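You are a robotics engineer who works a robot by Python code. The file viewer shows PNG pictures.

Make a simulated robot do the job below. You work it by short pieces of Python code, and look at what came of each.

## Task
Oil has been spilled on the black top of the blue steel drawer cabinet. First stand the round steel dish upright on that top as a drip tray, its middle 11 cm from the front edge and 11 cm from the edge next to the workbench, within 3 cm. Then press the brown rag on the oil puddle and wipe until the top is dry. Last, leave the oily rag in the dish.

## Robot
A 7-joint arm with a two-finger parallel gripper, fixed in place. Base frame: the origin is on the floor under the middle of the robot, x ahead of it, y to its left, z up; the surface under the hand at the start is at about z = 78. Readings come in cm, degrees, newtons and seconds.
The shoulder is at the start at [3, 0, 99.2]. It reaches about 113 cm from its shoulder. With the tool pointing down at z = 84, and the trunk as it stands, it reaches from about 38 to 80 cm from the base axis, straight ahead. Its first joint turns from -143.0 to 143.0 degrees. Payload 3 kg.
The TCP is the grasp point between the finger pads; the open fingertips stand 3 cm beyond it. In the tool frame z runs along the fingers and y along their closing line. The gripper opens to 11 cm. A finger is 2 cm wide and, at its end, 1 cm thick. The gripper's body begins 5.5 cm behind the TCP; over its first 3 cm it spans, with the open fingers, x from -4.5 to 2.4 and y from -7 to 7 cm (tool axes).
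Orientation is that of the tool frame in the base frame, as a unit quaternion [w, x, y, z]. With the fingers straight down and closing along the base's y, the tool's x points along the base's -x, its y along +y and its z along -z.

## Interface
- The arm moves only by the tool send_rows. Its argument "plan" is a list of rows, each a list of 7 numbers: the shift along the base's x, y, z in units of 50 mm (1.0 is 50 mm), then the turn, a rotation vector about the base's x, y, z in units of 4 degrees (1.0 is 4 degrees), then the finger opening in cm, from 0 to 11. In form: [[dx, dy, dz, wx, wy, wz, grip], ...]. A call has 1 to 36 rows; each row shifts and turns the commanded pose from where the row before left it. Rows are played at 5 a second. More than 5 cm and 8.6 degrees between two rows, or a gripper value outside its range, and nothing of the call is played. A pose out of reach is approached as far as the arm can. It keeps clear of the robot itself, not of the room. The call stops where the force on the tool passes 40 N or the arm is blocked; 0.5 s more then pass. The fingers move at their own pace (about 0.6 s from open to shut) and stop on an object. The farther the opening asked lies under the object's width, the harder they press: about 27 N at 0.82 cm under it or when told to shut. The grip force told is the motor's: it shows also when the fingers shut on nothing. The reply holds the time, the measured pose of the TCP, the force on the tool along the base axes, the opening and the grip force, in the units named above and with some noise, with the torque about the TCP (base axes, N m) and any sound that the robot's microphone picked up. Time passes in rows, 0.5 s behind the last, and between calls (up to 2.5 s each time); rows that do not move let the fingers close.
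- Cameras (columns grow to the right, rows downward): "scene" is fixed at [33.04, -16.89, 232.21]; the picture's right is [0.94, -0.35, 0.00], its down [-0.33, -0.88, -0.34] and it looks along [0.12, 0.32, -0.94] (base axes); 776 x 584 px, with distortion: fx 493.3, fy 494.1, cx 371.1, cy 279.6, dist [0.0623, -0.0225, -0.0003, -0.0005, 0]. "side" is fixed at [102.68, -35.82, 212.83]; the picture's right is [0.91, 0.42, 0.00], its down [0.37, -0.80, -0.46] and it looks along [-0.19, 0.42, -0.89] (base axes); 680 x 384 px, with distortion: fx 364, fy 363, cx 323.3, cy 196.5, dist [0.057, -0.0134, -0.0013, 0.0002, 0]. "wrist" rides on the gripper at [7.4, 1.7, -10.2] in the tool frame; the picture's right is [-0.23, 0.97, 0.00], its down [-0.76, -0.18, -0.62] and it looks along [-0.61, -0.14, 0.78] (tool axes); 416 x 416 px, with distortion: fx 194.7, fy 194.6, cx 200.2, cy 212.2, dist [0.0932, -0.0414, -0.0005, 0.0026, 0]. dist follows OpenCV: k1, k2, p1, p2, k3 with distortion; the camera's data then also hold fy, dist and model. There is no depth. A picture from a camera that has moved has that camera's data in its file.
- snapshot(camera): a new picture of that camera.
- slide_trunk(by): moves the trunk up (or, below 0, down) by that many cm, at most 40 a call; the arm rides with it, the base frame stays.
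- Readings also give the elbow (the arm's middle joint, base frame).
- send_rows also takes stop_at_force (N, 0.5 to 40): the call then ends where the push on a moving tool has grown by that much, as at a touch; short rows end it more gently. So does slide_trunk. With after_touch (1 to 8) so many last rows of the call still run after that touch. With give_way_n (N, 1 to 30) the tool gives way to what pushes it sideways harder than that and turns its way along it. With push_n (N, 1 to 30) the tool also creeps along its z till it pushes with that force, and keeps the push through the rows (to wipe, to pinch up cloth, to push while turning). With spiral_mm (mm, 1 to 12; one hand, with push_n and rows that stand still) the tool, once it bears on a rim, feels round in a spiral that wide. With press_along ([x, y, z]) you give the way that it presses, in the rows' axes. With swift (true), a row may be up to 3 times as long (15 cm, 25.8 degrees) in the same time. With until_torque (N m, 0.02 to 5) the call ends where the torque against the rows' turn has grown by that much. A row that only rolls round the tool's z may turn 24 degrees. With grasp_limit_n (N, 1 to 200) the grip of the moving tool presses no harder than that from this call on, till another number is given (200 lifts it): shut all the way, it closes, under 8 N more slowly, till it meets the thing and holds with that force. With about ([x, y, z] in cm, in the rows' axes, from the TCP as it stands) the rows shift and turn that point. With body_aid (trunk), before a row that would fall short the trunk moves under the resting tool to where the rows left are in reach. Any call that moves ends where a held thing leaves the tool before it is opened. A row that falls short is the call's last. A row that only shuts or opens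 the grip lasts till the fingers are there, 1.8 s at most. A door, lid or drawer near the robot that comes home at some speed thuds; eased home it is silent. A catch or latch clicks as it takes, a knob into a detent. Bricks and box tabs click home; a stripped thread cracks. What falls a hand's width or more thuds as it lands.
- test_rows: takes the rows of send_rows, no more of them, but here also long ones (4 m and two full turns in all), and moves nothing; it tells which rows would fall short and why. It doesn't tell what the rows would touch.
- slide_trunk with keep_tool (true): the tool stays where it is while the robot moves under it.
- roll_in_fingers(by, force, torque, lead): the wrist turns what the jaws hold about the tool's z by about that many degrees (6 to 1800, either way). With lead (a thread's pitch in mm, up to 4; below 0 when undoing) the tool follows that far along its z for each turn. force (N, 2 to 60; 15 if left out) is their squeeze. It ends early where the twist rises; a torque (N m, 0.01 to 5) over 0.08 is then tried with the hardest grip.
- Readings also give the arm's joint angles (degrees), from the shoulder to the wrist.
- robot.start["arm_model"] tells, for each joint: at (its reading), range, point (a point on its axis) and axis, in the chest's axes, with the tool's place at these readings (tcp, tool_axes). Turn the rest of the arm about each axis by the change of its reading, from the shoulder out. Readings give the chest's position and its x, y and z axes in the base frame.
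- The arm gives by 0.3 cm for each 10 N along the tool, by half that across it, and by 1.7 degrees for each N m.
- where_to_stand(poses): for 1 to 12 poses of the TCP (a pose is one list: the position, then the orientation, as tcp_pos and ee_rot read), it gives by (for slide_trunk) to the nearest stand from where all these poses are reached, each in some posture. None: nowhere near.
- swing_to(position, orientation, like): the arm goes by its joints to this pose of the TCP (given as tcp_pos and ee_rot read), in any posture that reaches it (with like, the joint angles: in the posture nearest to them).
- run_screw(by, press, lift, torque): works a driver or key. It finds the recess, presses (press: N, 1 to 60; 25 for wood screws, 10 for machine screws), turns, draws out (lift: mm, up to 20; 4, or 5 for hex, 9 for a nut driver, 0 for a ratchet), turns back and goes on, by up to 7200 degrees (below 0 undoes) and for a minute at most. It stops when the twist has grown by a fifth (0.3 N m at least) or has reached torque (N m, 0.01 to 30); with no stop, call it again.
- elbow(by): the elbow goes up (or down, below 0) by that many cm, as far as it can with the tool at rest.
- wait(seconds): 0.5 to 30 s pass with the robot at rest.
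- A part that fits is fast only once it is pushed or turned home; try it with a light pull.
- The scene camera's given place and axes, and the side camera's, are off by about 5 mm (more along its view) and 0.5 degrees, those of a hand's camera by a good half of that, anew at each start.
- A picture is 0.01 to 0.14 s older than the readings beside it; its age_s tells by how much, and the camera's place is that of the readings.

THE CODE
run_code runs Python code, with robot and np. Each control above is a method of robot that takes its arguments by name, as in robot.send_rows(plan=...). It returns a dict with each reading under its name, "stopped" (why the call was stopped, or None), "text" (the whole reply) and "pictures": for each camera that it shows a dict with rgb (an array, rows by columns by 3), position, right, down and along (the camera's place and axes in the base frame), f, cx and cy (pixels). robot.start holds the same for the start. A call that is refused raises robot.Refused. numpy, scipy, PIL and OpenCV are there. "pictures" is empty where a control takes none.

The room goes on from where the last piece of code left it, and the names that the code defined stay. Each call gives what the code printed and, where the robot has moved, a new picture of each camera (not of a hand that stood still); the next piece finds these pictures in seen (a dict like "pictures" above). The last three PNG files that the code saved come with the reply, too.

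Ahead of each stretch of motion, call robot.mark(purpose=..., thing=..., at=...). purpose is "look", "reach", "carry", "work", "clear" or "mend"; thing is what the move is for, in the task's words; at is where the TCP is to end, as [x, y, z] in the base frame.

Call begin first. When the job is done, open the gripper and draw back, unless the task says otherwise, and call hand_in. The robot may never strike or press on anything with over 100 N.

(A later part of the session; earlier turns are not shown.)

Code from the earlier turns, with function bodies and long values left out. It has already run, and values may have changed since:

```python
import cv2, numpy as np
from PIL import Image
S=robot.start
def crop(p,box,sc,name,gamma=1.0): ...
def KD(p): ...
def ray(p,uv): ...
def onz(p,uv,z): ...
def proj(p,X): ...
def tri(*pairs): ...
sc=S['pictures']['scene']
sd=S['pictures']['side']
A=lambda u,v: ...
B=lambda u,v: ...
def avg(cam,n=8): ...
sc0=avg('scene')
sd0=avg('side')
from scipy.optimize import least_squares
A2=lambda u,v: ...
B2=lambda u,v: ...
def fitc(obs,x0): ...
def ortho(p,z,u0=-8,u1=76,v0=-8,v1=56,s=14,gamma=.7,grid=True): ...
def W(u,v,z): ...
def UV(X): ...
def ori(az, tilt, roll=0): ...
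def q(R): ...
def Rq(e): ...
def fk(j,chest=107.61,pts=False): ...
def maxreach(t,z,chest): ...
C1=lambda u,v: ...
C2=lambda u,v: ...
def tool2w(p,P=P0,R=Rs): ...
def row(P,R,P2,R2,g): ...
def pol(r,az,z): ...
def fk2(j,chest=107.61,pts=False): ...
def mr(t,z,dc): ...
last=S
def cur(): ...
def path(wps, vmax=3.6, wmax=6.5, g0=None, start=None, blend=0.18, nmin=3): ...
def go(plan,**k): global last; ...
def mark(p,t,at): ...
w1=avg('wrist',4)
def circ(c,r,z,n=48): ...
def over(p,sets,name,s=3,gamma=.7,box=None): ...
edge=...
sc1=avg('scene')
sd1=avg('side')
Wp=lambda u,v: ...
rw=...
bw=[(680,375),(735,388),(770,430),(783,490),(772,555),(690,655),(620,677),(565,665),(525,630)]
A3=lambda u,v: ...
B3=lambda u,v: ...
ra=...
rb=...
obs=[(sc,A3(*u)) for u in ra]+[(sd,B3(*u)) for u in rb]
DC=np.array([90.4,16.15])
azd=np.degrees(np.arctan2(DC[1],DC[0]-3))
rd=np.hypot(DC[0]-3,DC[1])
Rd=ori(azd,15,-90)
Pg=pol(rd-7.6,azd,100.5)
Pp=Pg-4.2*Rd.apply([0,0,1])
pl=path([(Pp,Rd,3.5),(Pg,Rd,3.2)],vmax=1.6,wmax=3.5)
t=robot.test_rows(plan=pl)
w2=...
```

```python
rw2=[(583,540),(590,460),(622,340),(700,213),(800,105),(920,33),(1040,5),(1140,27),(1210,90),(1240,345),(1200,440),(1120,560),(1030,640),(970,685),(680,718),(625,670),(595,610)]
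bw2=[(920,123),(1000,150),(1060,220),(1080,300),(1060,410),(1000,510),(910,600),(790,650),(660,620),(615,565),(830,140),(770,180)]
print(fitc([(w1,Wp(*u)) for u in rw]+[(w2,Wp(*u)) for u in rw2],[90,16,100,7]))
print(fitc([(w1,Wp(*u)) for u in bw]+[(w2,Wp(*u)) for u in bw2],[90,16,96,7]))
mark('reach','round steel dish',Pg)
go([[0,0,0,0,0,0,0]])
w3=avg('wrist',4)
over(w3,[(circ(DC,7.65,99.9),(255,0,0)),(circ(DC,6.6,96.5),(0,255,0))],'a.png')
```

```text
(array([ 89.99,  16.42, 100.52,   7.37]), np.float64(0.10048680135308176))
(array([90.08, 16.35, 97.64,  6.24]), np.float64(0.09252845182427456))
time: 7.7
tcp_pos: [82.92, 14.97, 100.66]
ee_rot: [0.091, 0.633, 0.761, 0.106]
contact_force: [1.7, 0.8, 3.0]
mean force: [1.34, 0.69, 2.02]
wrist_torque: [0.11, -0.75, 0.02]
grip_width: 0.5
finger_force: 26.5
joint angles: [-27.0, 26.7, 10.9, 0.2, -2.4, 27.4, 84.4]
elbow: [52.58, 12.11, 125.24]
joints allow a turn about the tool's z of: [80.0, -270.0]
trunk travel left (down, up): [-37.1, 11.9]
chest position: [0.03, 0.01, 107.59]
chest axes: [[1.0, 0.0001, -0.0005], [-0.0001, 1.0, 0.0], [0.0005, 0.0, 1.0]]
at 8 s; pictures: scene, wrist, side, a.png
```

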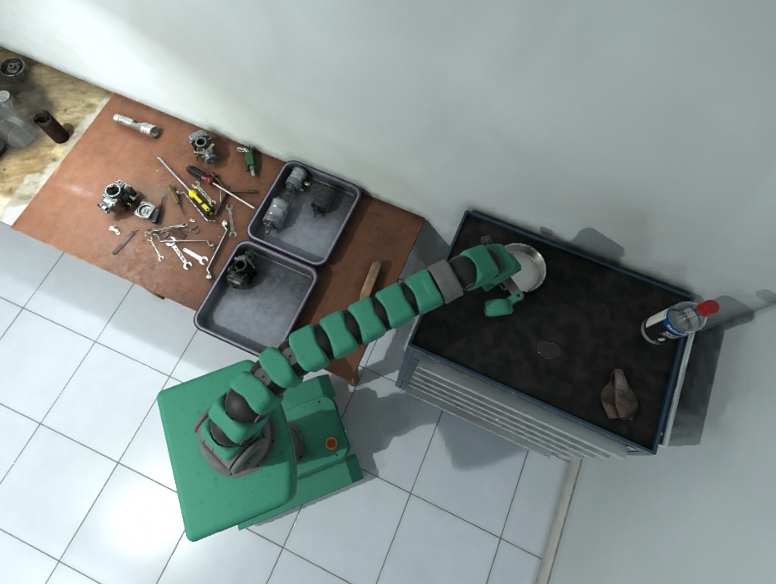

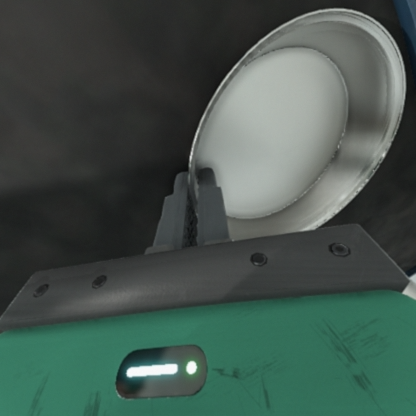

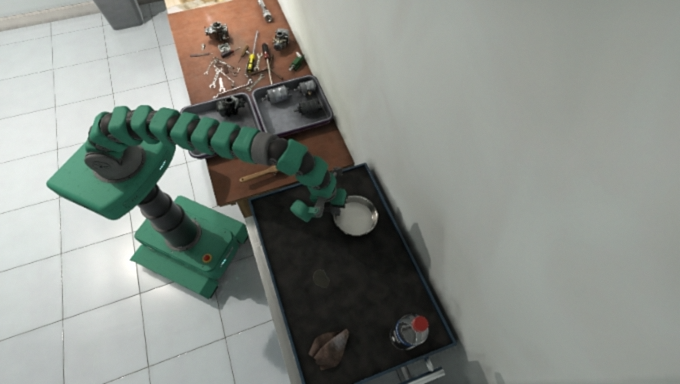

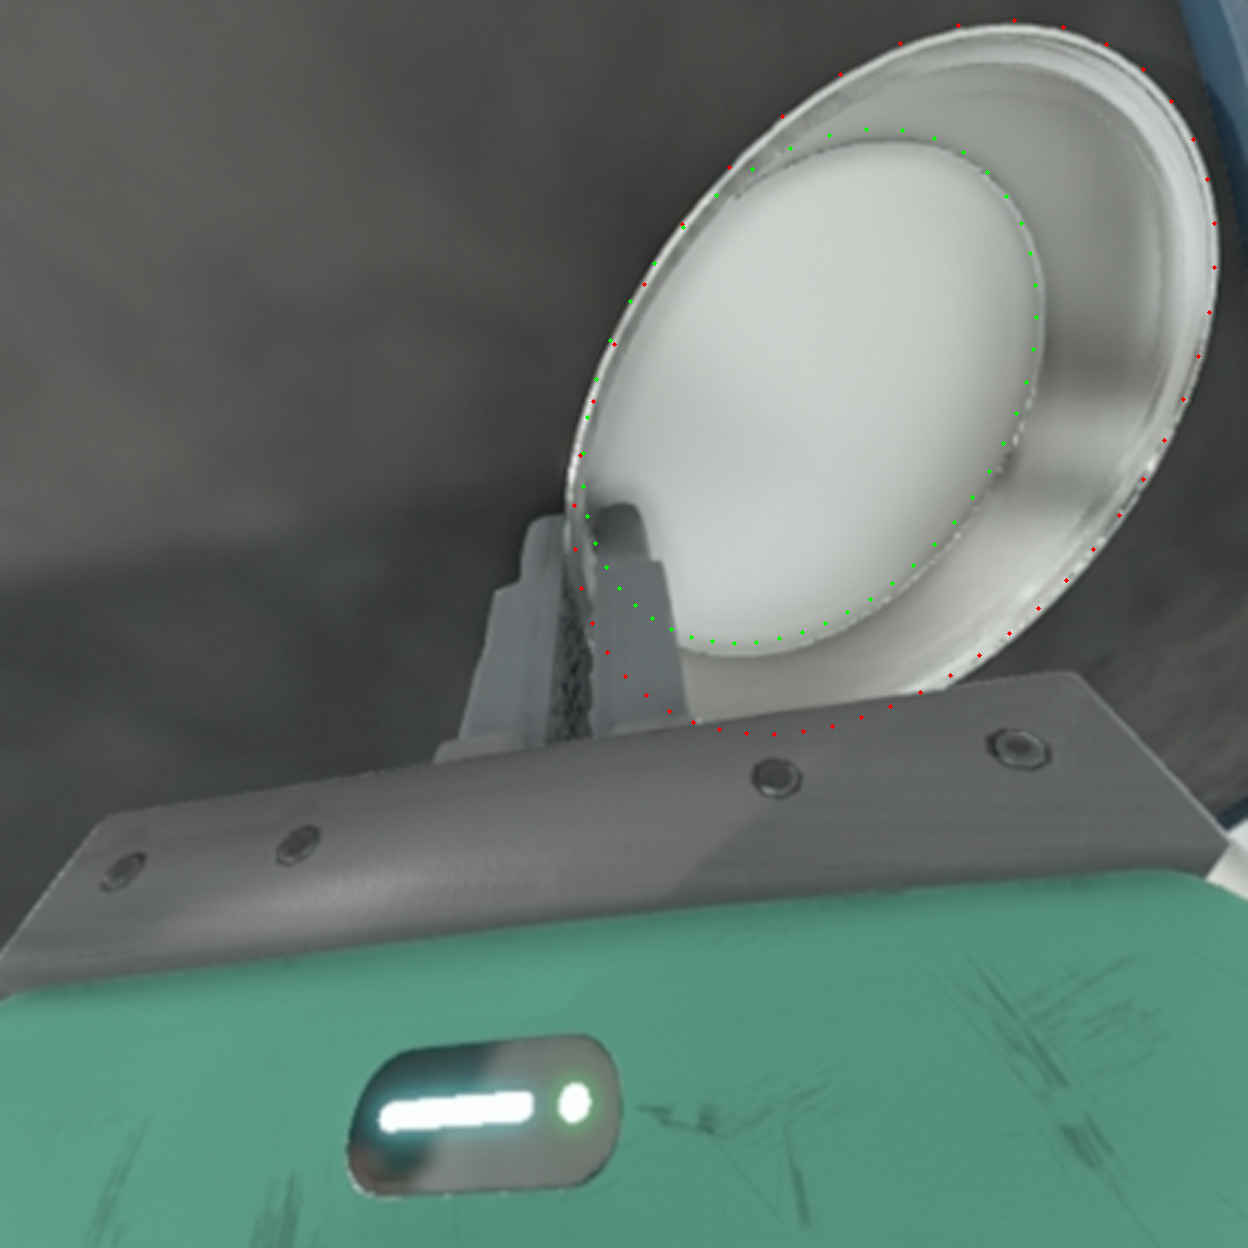

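```python
Pgr,Rgr,_=cur()
TG=np.array([68.75,7.15]);Pt=np.r_[TG-[7.4,1.2],100.6]
Rc=ori(azd,19,-90)
pl=path([(Pg+[-1.2,-.3,4.0],Rc,0),(Pg+[-5,-2,5.2],Rc,0),(Pt+[3,1.2,4.8],Rc,0),(Pt+[0,0,2.8],Rc,0)],vmax=2.4,start=(Pg,Rd,0))
t=robot.test_rows(plan=pl);print(len(pl),t['text'])
if 'every row' in t['text']:
    mark('carry','round steel dish',Pt);go(pl)
    w4=avg('wrist',4);sc2=avg('scene',4);sd2=avg('side',4)
    over(w4,[(circ(TG,7.65,99.9+2.8),(255,0,0)),(circ(TG,6.6,96.5+2.8),(0,255,0)),(edge,(255,255,0))],'a.png')
```

```text
14 every row is in reach
time: 10.9
tcp_pos: [61.28, 6.08, 103.37]
ee_rot: [0.105, 0.633, 0.757, 0.124]
contact_force: [0.4, -0.4, -3.2]
wrist_torque: [0.01, 0.26, -0.01]
grip_width: 0.43
finger_force: 26.4
joint angles: [-12.1, 9.8, 9.0, 25.4, -25.1, 10.3, 100.1]
elbow: [37.53, 0.06, 142.66]
joints allow a turn about the tool's z of: [120.0, -290.0]
trunk travel left (down, up): [-37.1, 11.9]
chest position: [0.06, 0.01, 107.58]
chest axes: [[1.0, 0.0, -0.0009], [0.0, 1.0, 0.0], [0.0009, 0.0, 1.0]]
at 11 s; pictures: scene, wrist, side, a.png
```

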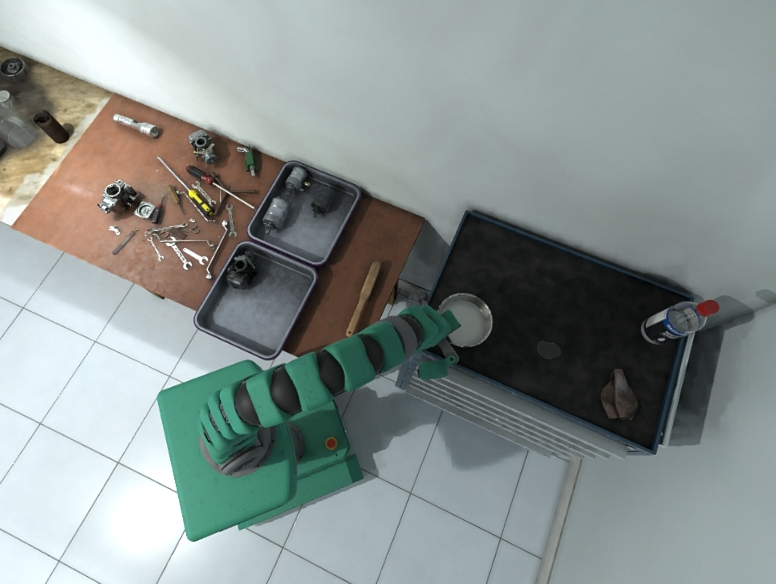

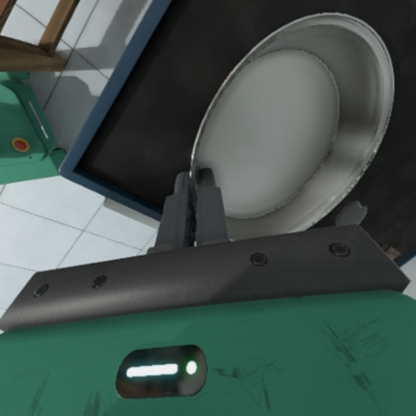

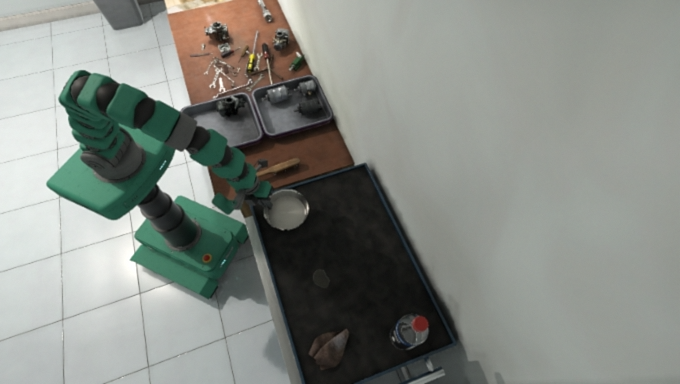

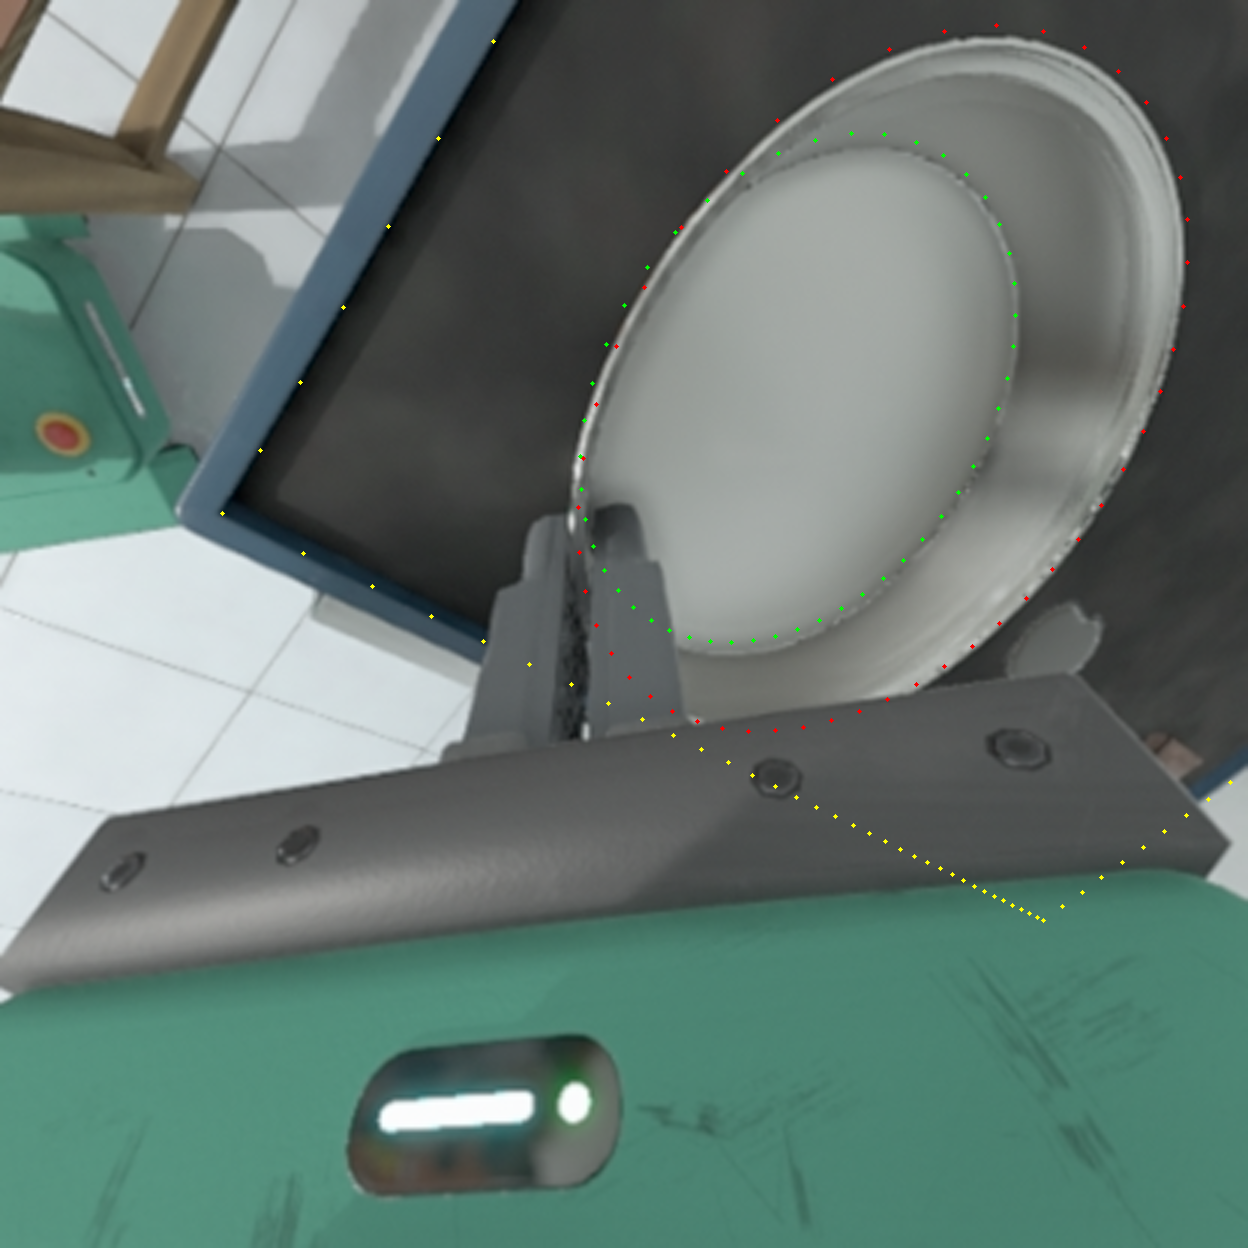

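```python
w0=S['pictures']['wrist']
print('corner',tri((w4,Wp(176,520)),(w0,((90+.5)/7-.5,180+(230+.5)/7-.5))))
for z in (96.5,97,97.5,98):
    print(z,'outer',UV(onz(w4,Wp(176,520),z)).round(2),UV(onz(w4,Wp(460,0),z)).round(2),'inner top',UV(onz(w4,Wp(225,505),z)).round(2),'foot',UV(onz(w4,Wp(236,497),z)).round(2),'puddle',onz(w4,Wp(1055,645),z).round(1))
print(UV(TG))
P,R,g=cur()
mark('carry','round steel dish',Pt)
dz=[.6,.6,.5,.4,.3,.25,.2,.2,.15]
go([[-.2/5/3*(i<3),0,-d/5,0,0,0,0] for i,d in enumerate(dz)],stop_at_force=4)
```

```text
corner (array([52.24,  7.2 , 97.32]), [0.16, 0.16])
96.5 outer [-0.74 -0.93] [-0.81 12.12] inner top [-0.03  0.06] foot [0.08 0.41] puddle [87.5 -7.1 96.5]
97 outer [-0.73 -0.68] [-0.8  11.99] inner top [-0.04  0.28] foot [0.07 0.62] puddle [86.6 -6.5 97. ]
97.5 outer [-0.72 -0.43] [-0.79 11.86] inner top [-0.05  0.51] foot [0.05 0.83] puddle [85.8 -5.9 97.5]
98 outer [-0.72 -0.18] [-0.78 11.74] inner top [-0.07  0.73] foot [0.03 1.04] puddle [84.9 -5.4 98. ]
[10.974192 10.945908]
time: 13.3
tcp_pos: [61.03, 5.98, 100.59]
ee_rot: [0.108, 0.632, 0.757, 0.126]
contact_force: [-1.9, 0.6, -0.4]
wrist_torque: [-0.03, 0.07, 0.04]
grip_width: 0.43
finger_force: 26.9
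joint angles: [-11.5, 10.5, 8.7, 26.2, -28.0, 8.5, 103.0]
elbow: [38.29, 0.19, 141.16]
joints allow a turn about the tool's z of: [120.0, -290.0]
trunk travel left (down, up): [-37.0, 12.0]
chest position: [0.03, 0.01, 107.57]
chest axes: [[1.0, 0.0, -0.0006], [0.0, 1.0, 0.0], [0.0006, 0.0, 1.0]]
stopped in row 9: the force on the tool changed by as much as was asked; the commanded pose now lies on the row's line, as far along as the tool got
at 13 s; pictures: scene, wrist, side
```

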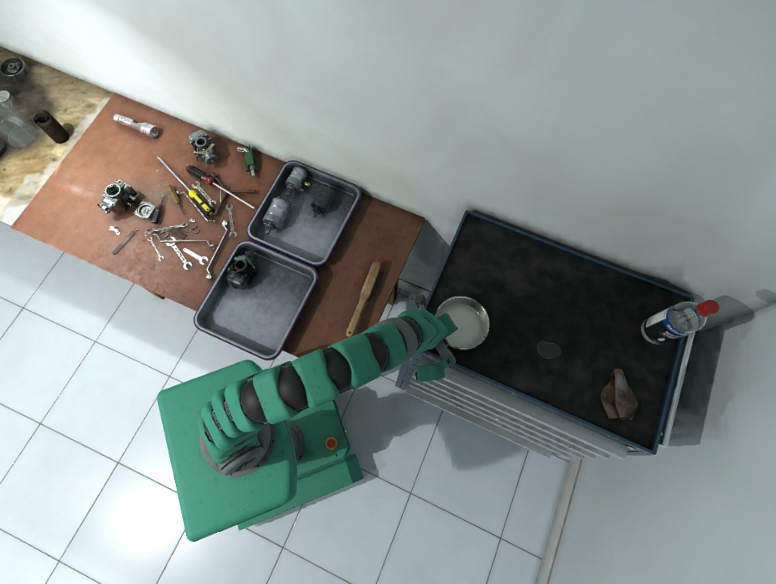

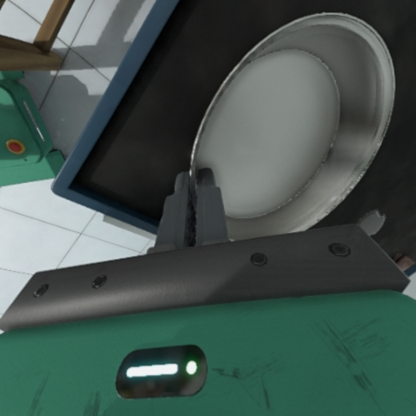

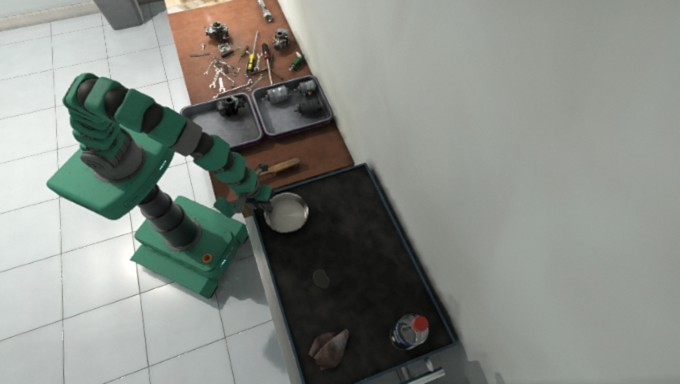

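```python
BI=np.array([-.8,0.05,-.1])   # fixed cameras' offset against the hand camera
def cor(p): p=dict(p);p['position']=np.array(p['position'])+BI;return p
def polmap(p,z,az,r0,r1,t0,t1,s=30,gamma=.6):
    a=np.radians(az);er=np.array([np.cos(a),np.sin(a)]);et=np.array([-np.sin(a),np.cos(a)])
    T,Rr=np.meshgrid(np.arange(t1,t0,-1/s),np.arange(r1,r0,-1/s))
    XY=np.array([3,0])+Rr[...,None]*er+T[...,None]*et
    X=np.concatenate([XY,np.full(T.shape+(1,),z)],2).reshape(-1,3)
    m=proj(p,X).reshape(T.shape+(2,)).astype(np.float32)
    im=cv2.remap(p['rgb'].astype(np.float32),m[...,0],m[...,1],cv2.INTER_CUBIC)
    im=(255*(np.clip(im,0,255)/255)**gamma).astype(np.uint8)
    for r in range(int(r0),int(r1)+1,2):
        cv2.putText(im,str(r),(2,int((r1-r)*s)+4),0,.45,(255,255,0))
        for t in range(int(t0),int(t1)+1,2): cv2.drawMarker(im,(int((t1-t)*s),int((r1-r)*s)),(255,255,0) if t else (255,0,0),0,5,1)
    return im
Image.fromarray(np.hstack([polmap(cor(p),97,-15,80,108,-12,12) for p in (sc0,sd0)])).save('a.png')
A4=lambda u,v:(585+(u+.5)/13-.5,358+(v+.5)/13-.5);B4=lambda u,v:(298+(u+.5)/15-.5,318+(v+.5)/15-.5)
def RT(X,az=-15):
    a=np.radians(az);d=np.array(X[:2])-[3,0];return np.round([d@[np.cos(a),np.sin(a)],d@[-np.sin(a),np.cos(a)],X[2]],1)
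for n,a,b in [('tip near',(382,145),(728,155)),('tip far',(485,150),(768,215)),('near bulge',(203,490),(268,300)),('c1',(312,795),(152,535)),('ridge end',(455,778),(238,600)),('c2',(608,812),(345,782)),('far',(692,610),(590,715)),('ridge mid',(392,580),(335,465))]:
    X,e=tri((cor(sc),A4(*a)),(cor(sd),B4(*b)));print(n,RT(X),e)
```

```text
tip near [99.8  7.8 97.5] [0.17, 0.17]
tip far [101.1   7.3  98.9] [0.23, 0.23]
near bulge [94.5  0.6 97.3] [0.88, 0.88]
c1 [95.4 -4.7 96.5] [0.2, 0.2]
ridge end [97.6 -4.6 98.1] [0.14, 0.14]
c2 [101.1  -5.5  96.6] [0.23, 0.23]
far [103.9  -1.7  96.5] [0.13, 0.13]
ridge mid [97.5 -1.2 97.9] [0.56, 0.56]
at 13 s; pictures: a.png
```

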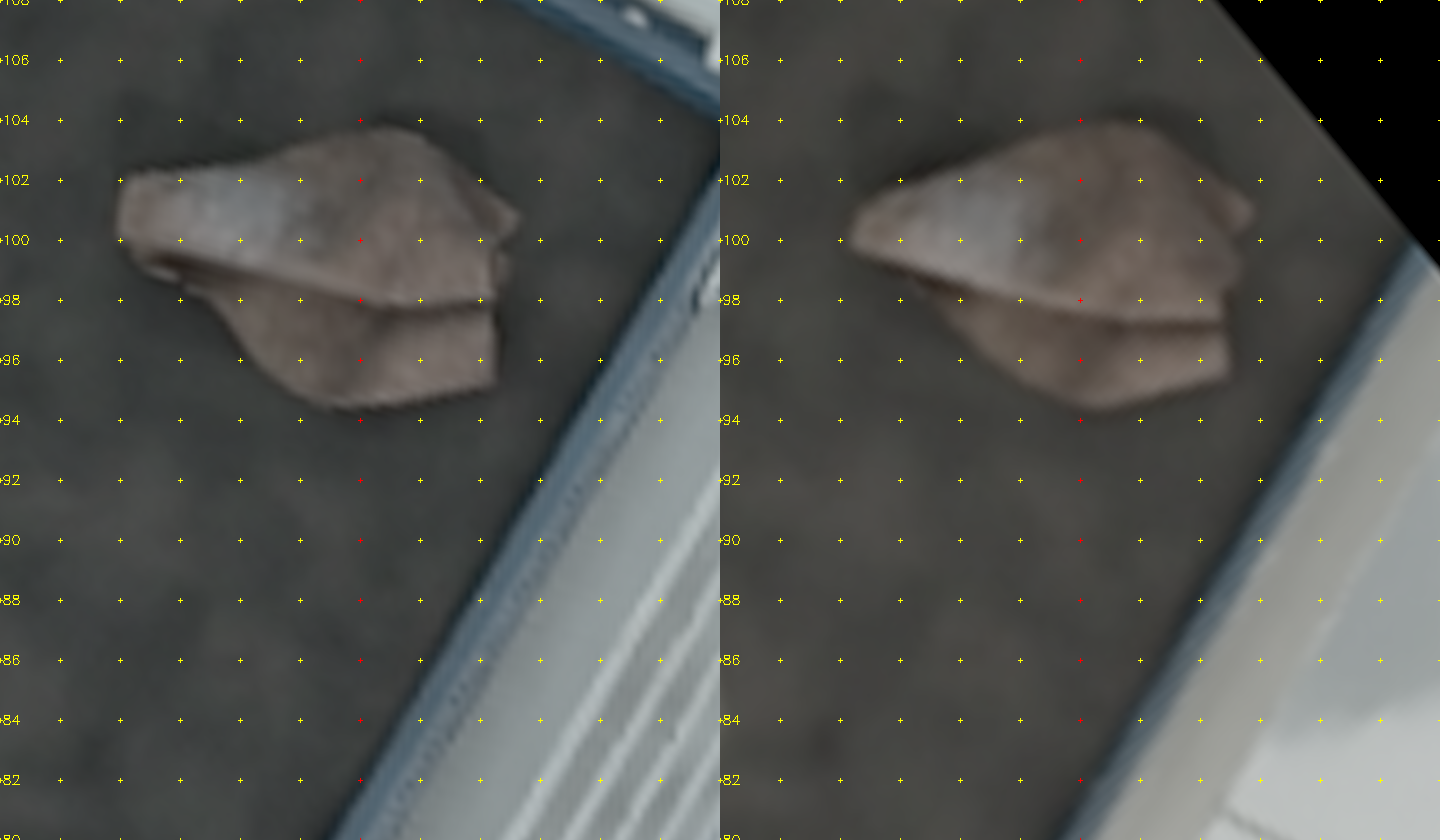

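```python
P,R,g=cur()
azr=-14.75;TI=53;Rr_=ori(azr,TI,0);ZM=96.2
Pup=P-6*R.apply([0,0,1])
Prag=pol(95.9,azr,ZM+3*np.cos(np.radians(TI))+np.sin(np.radians(TI)));Ppre=pol(93.5,azr,104)
p1=[[0,0,0,0,0,0,3.0]]+path([(Pup,R,3.0)],vmax=2.5,g0=3.0)
p2=path([(Pup+[3,-4,2],ori(5,24,-78),4.0),(pol(85,-13,108),ori(-13,48,-8),10.5),(Ppre,Rr_,11)],start=(Pup,R,3.0))
t=robot.test_rows(plan=p1+p2+[row(Ppre,Rr_,Prag,Rr_,11)]);print(len(p1),len(p2),t['text'])
if 'every row' in t['text']:
    mark('clear','round steel dish',Pup);go(p1)
    if not last['stopped'] and abs(last['contact_force'][2])<2:
        mark('reach','brown rag',Prag);go(p2)
        w5=avg('wrist',4);sc3=avg('scene',4);sd3=avg('side',4)
        tips=[tool2w([x,y,3],Prag,Rr_) for x in(-1,1) for y in(-5.5,5.5)]
        over(w5,[(tips,(255,0,0))],'a.png')
        Image.fromarray(ortho(sd3,96.7)).save('b.png')
```

```text
6 16 every row is in reach
time: 15.2
tcp_pos: [59.14, 5.69, 106.24]
ee_rot: [0.105, 0.631, 0.758, 0.126]
contact_force: [0.1, -0.3, -0.1]
wrist_torque: [-0.01, 0.03, -0.02]
grip_width: 3.01
finger_force: 0.1
joint angles: [-11.9, 8.0, 9.4, 26.3, -26.8, 11.0, 101.4]
elbow: [34.69, -0.8, 144.92]
joints allow a turn about the tool's z of: [120.0, -290.0]
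trunk travel left (down, up): [-37.0, 12.0]
chest position: [0.03, 0.02, 107.57]
chest axes: [[1.0, -0.0001, -0.0006], [0.0001, 1.0, -0.0001], [0.0006, 0.0001, 1.0]]
time: 18.9
tcp_pos: [93.53, -23.91, 103.89]
ee_rot: [0.441, 0.116, 0.888, -0.058]
contact_force: [-0.1, 0.5, -0.9]
wrist_torque: [0.01, -0.01, -0.04]
grip_width: 10.92
finger_force: 0.0
joint angles: [-1.2, 27.1, 11.0, 3.2, 4.9, 11.0, -10.3]
elbow: [53.05, -10.86, 122.35]
joints allow a turn about the tool's z of: [180.0, -180.0]
trunk travel left (down, up): [-37.0, 12.0]
chest position: [0.04, 0.02, 107.57]
chest axes: [[1.0, -0.0001, -0.0007], [0.0001, 1.0, -0.0002], [0.0007, 0.0002, 1.0]]
at 19 s; pictures: scene, wrist, side, a.png, b.png
```

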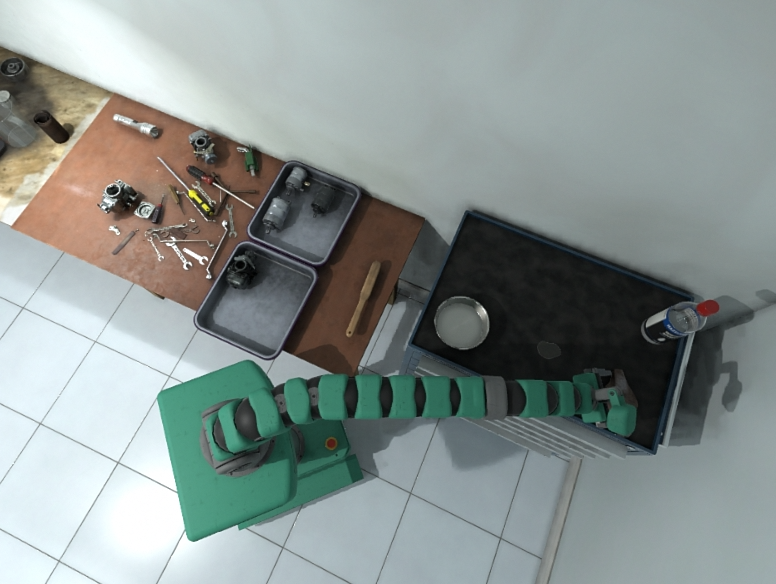

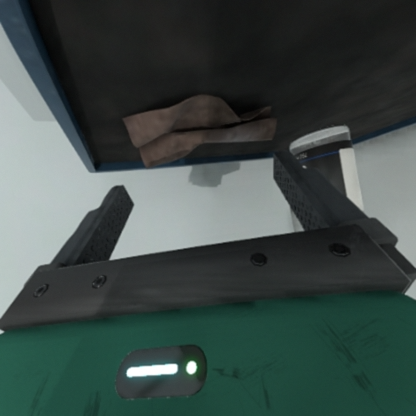

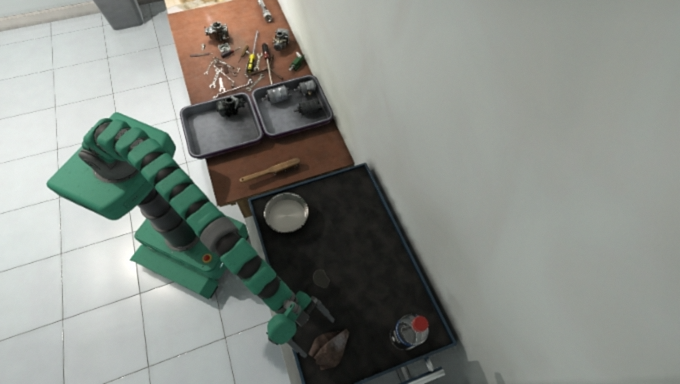

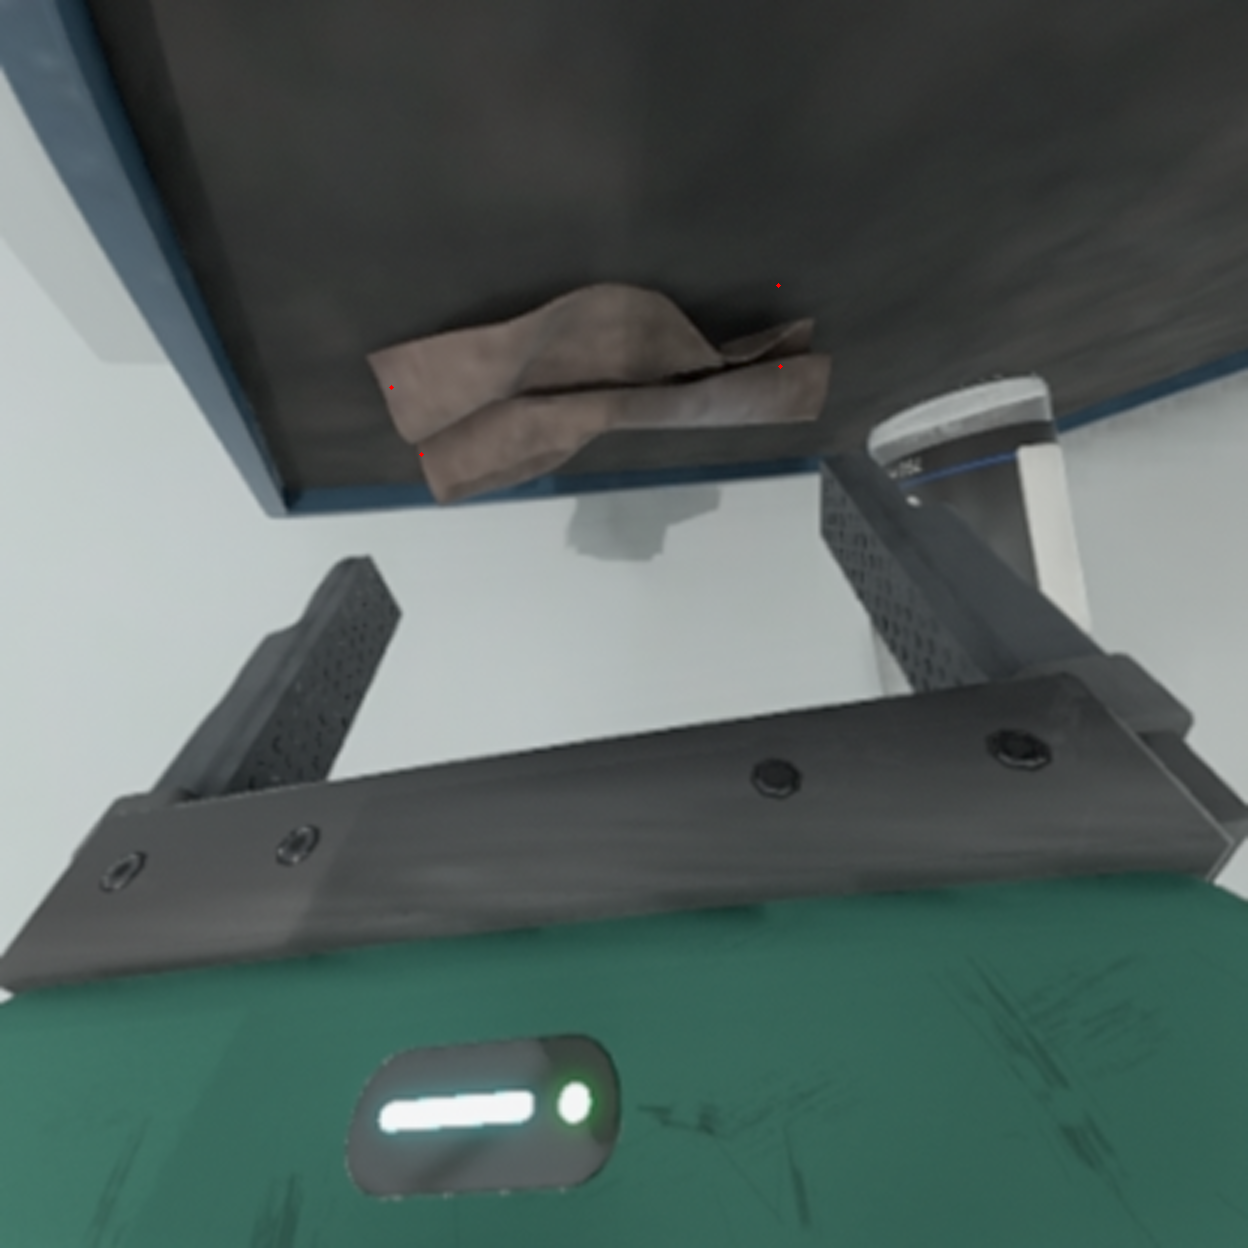

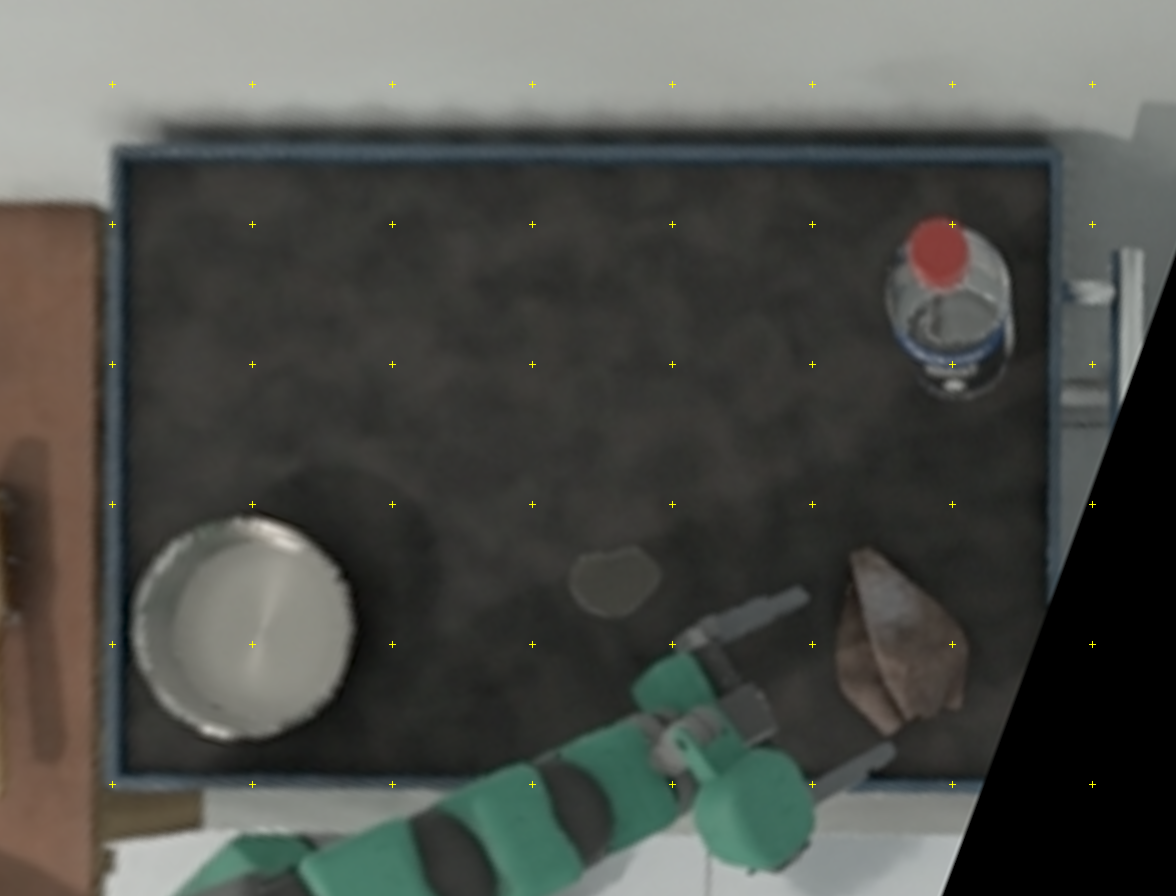

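```python
print('dish',UV(onz(sc,(461.7,322.7),99.9)).round(1),UV(onz(sd,(286,212.7),99.9)).round(1))
for n,a,b,c in [('c1',(312,795),(152,535),(367,356)),('fold end',(432,785),(215,585),(412,443)),('ridge end',(455,778),(238,600),(441,503)),('tip near',(382,145),(728,155),(830,356)),('tip far',(485,150),(768,215),(819,418)),('bulge',(203,490),(300,270),(605,284))]:
    X,e=tri((cor(sc),A4(*a)),(cor(sd),B4(*b)),(w5,Wp(*c)));print(n,RT(X),e)
for z in (96,96.5,97,97.5):
    print(z,'foot',[RT(onz(w5,Wp(*u),z)) for u in [(88,0),(283,487)]],'inner top',[RT(onz(w5,Wp(*u),z)) for u in [(55,0),(288,510)]],[UV(onz(w5,Wp(*u),z)).round(1) for u in [(88,0),(283,487),(55,0),(288,510),(0,65),(270,517)]])
P,R,g=cur()
for ti in (52,53,54,55):
    Rx=ori(-15,ti);z=ZM+3*np.cos(np.radians(ti))+np.sin(np.radians(ti))
    print(ti,robot.test_rows(plan=[row(P,R,pol(95.5,-15,z),Rx,11)]+[row(pol(0,-15,0),Rx,pol(.25,-15,0),Rx,11)]*8)['text'][:150])
```

```text
dish [11.  11.1] [11.3 10.9]
c1 [95.5 -4.6 96.4] [0.17, 0.23, 0.07]
fold end [97.1 -4.6 98.1] [0.09, 0.18, 0.1]
ridge end [97.4 -4.5 99.6] [0.48, 0.39, 0.41]
tip near [99.8  7.7 97.5] [0.25, 0.1, 0.16]
tip far [101.2   7.3  98.8] [0.21, 0.24, 0.03]
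bulge [94.6  1.3 96.7] [0.31, 0.65, 0.35]
96 foot [array([87.4, -3.5, 96. ]), array([104.2, -13.3,  96. ])] inner top [array([87.3, -3.8, 96. ]), array([107.3, -15.3,  96. ])] [array([47. ,  0.1]), array([66.4,  0. ]), array([47. , -0.3]), array([70.1, -0.2]), array([48. , -1.2]), array([71.1, -1.1])]
96.5 foot [array([87.1, -3.2, 96.5]), array([102.8, -12.3,  96.5])] inner top [array([86.9, -3.5, 96.5]), array([105.7, -14.2,  96.5])] [array([46.5,  0.2]), array([64.7,  0.1]), array([46.5, -0.1]), array([68.2, -0.1]), array([47.5, -1. ]), array([69.2, -0.9])]
97 foot [array([86.7, -2.8, 97. ]), array([101.4, -11.4,  97. ])] inner top [array([86.5, -3.1, 97. ]), array([104.1, -13.2,  97. ])] [array([46. ,  0.3]), array([63.1,  0.2]), array([46., -0.]), array([66.3,  0. ]), array([46.9, -0.8]), array([67.2, -0.7])]
97.5 foot [array([86.3, -2.5, 97.5]), array([100. , -10.5,  97.5])] inner top [array([86.2, -2.7, 97.5]), array([102.5, -12.1,  97.5])] [array([45.5,  0.4]), array([61.4,  0.3]), array([45.5,  0.1]), array([64.4,  0.1]), array([46.3, -0.7]), array([65.2, -0.6])]
52 would fall short: row 5, 6, 7, 8, 9 (row 5: the arm can't take that pose from this posture; short by 0.4 cm and 0.0 degrees; no clear posture reaches 
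53 would fall short: row 6, 7, 8, 9 (row 6: the arm can't take that pose from this posture; short by 0.4 cm and 0.0 degrees; no clear posture reaches the
54 would fall short: row 7, 8, 9 (row 7: the arm can't take that pose from this posture; short by 0.4 cm and 0.0 degrees; no clear posture reaches the la
55 would fall short: row 8, 9 (row 8: the arm can't take that pose from this posture; short by 0.4 cm and 0.0 degrees; no clear posture reaches the last
at 19 s; pictures: scene, wrist, side
```

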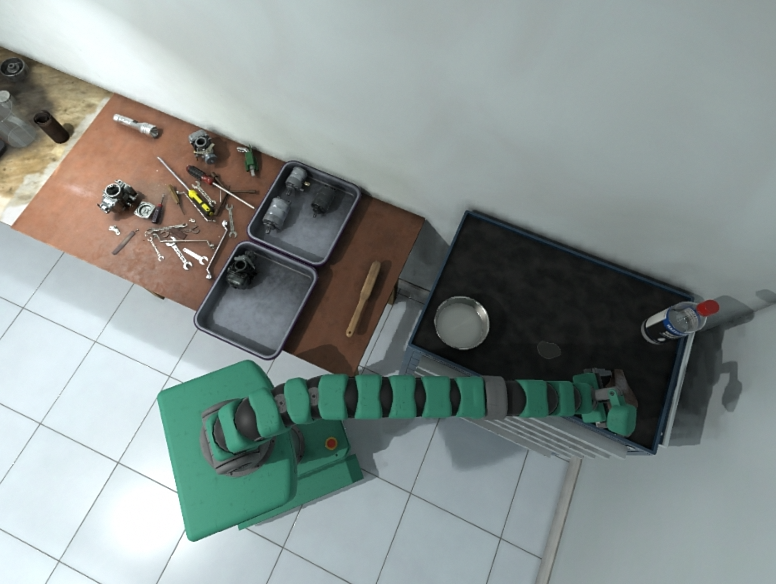

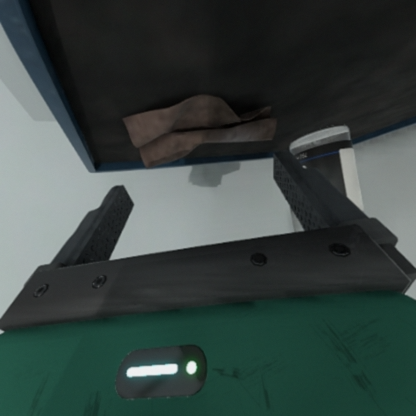

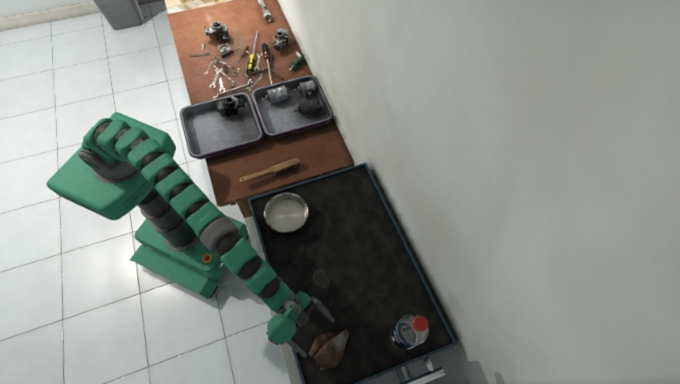

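```python
azr=-14.8;Rr_=ori(azr,53,0)
Pa=pol(96.1,azr,99.7)
pl=path([(pol(95.6,azr,101.2),Rr_,11),(Pa,Rr_,11)],vmax=1.0,start=(Ppre,ori(-14.75,53,0),11))+[[0,0,-.2/5,0,0,0,11]]*8
mark('reach','brown rag',pol(96.1,azr,98.7))
go(pl,stop_at_force=3.5)
print(RT(last['tcp_pos']))
w6=avg('wrist',4);over(w6,[],'a.png')
sd4=avg('side',4);crop(sd4,(255,280,375,384),9,'b.png',.6)
```

```text
time: 23.3
tcp_pos: [96.11, -24.47, 98.6]
ee_rot: [0.445, 0.116, 0.886, -0.058]
contact_force: [0.8, -0.6, 0.8]
wrist_torque: [0.01, -0.02, 0.04]
grip_width: 10.91
finger_force: 0.0
joint angles: [13.6, 31.6, 0.8, -1.5, 0.5, 12.6, -0.5]
elbow: [54.84, -13.49, 114.65]
joints allow a turn about the tool's z of: [170.0, -170.0]
trunk travel left (down, up): [-37.1, 11.9]
chest position: [0.06, 0.01, 107.62]
chest axes: [[1.0, 0.0, -0.0008], [0.0, 1.0, 0.0], [0.0008, 0.0, 1.0]]
stopped in row 16: the force on the tool changed by as much as was asked; the commanded pose now lies on the row's line, as far along as the tool got
[96.3  0.5 98.6]
at 23 s; pictures: scene, wrist, side, a.png, b.png
```

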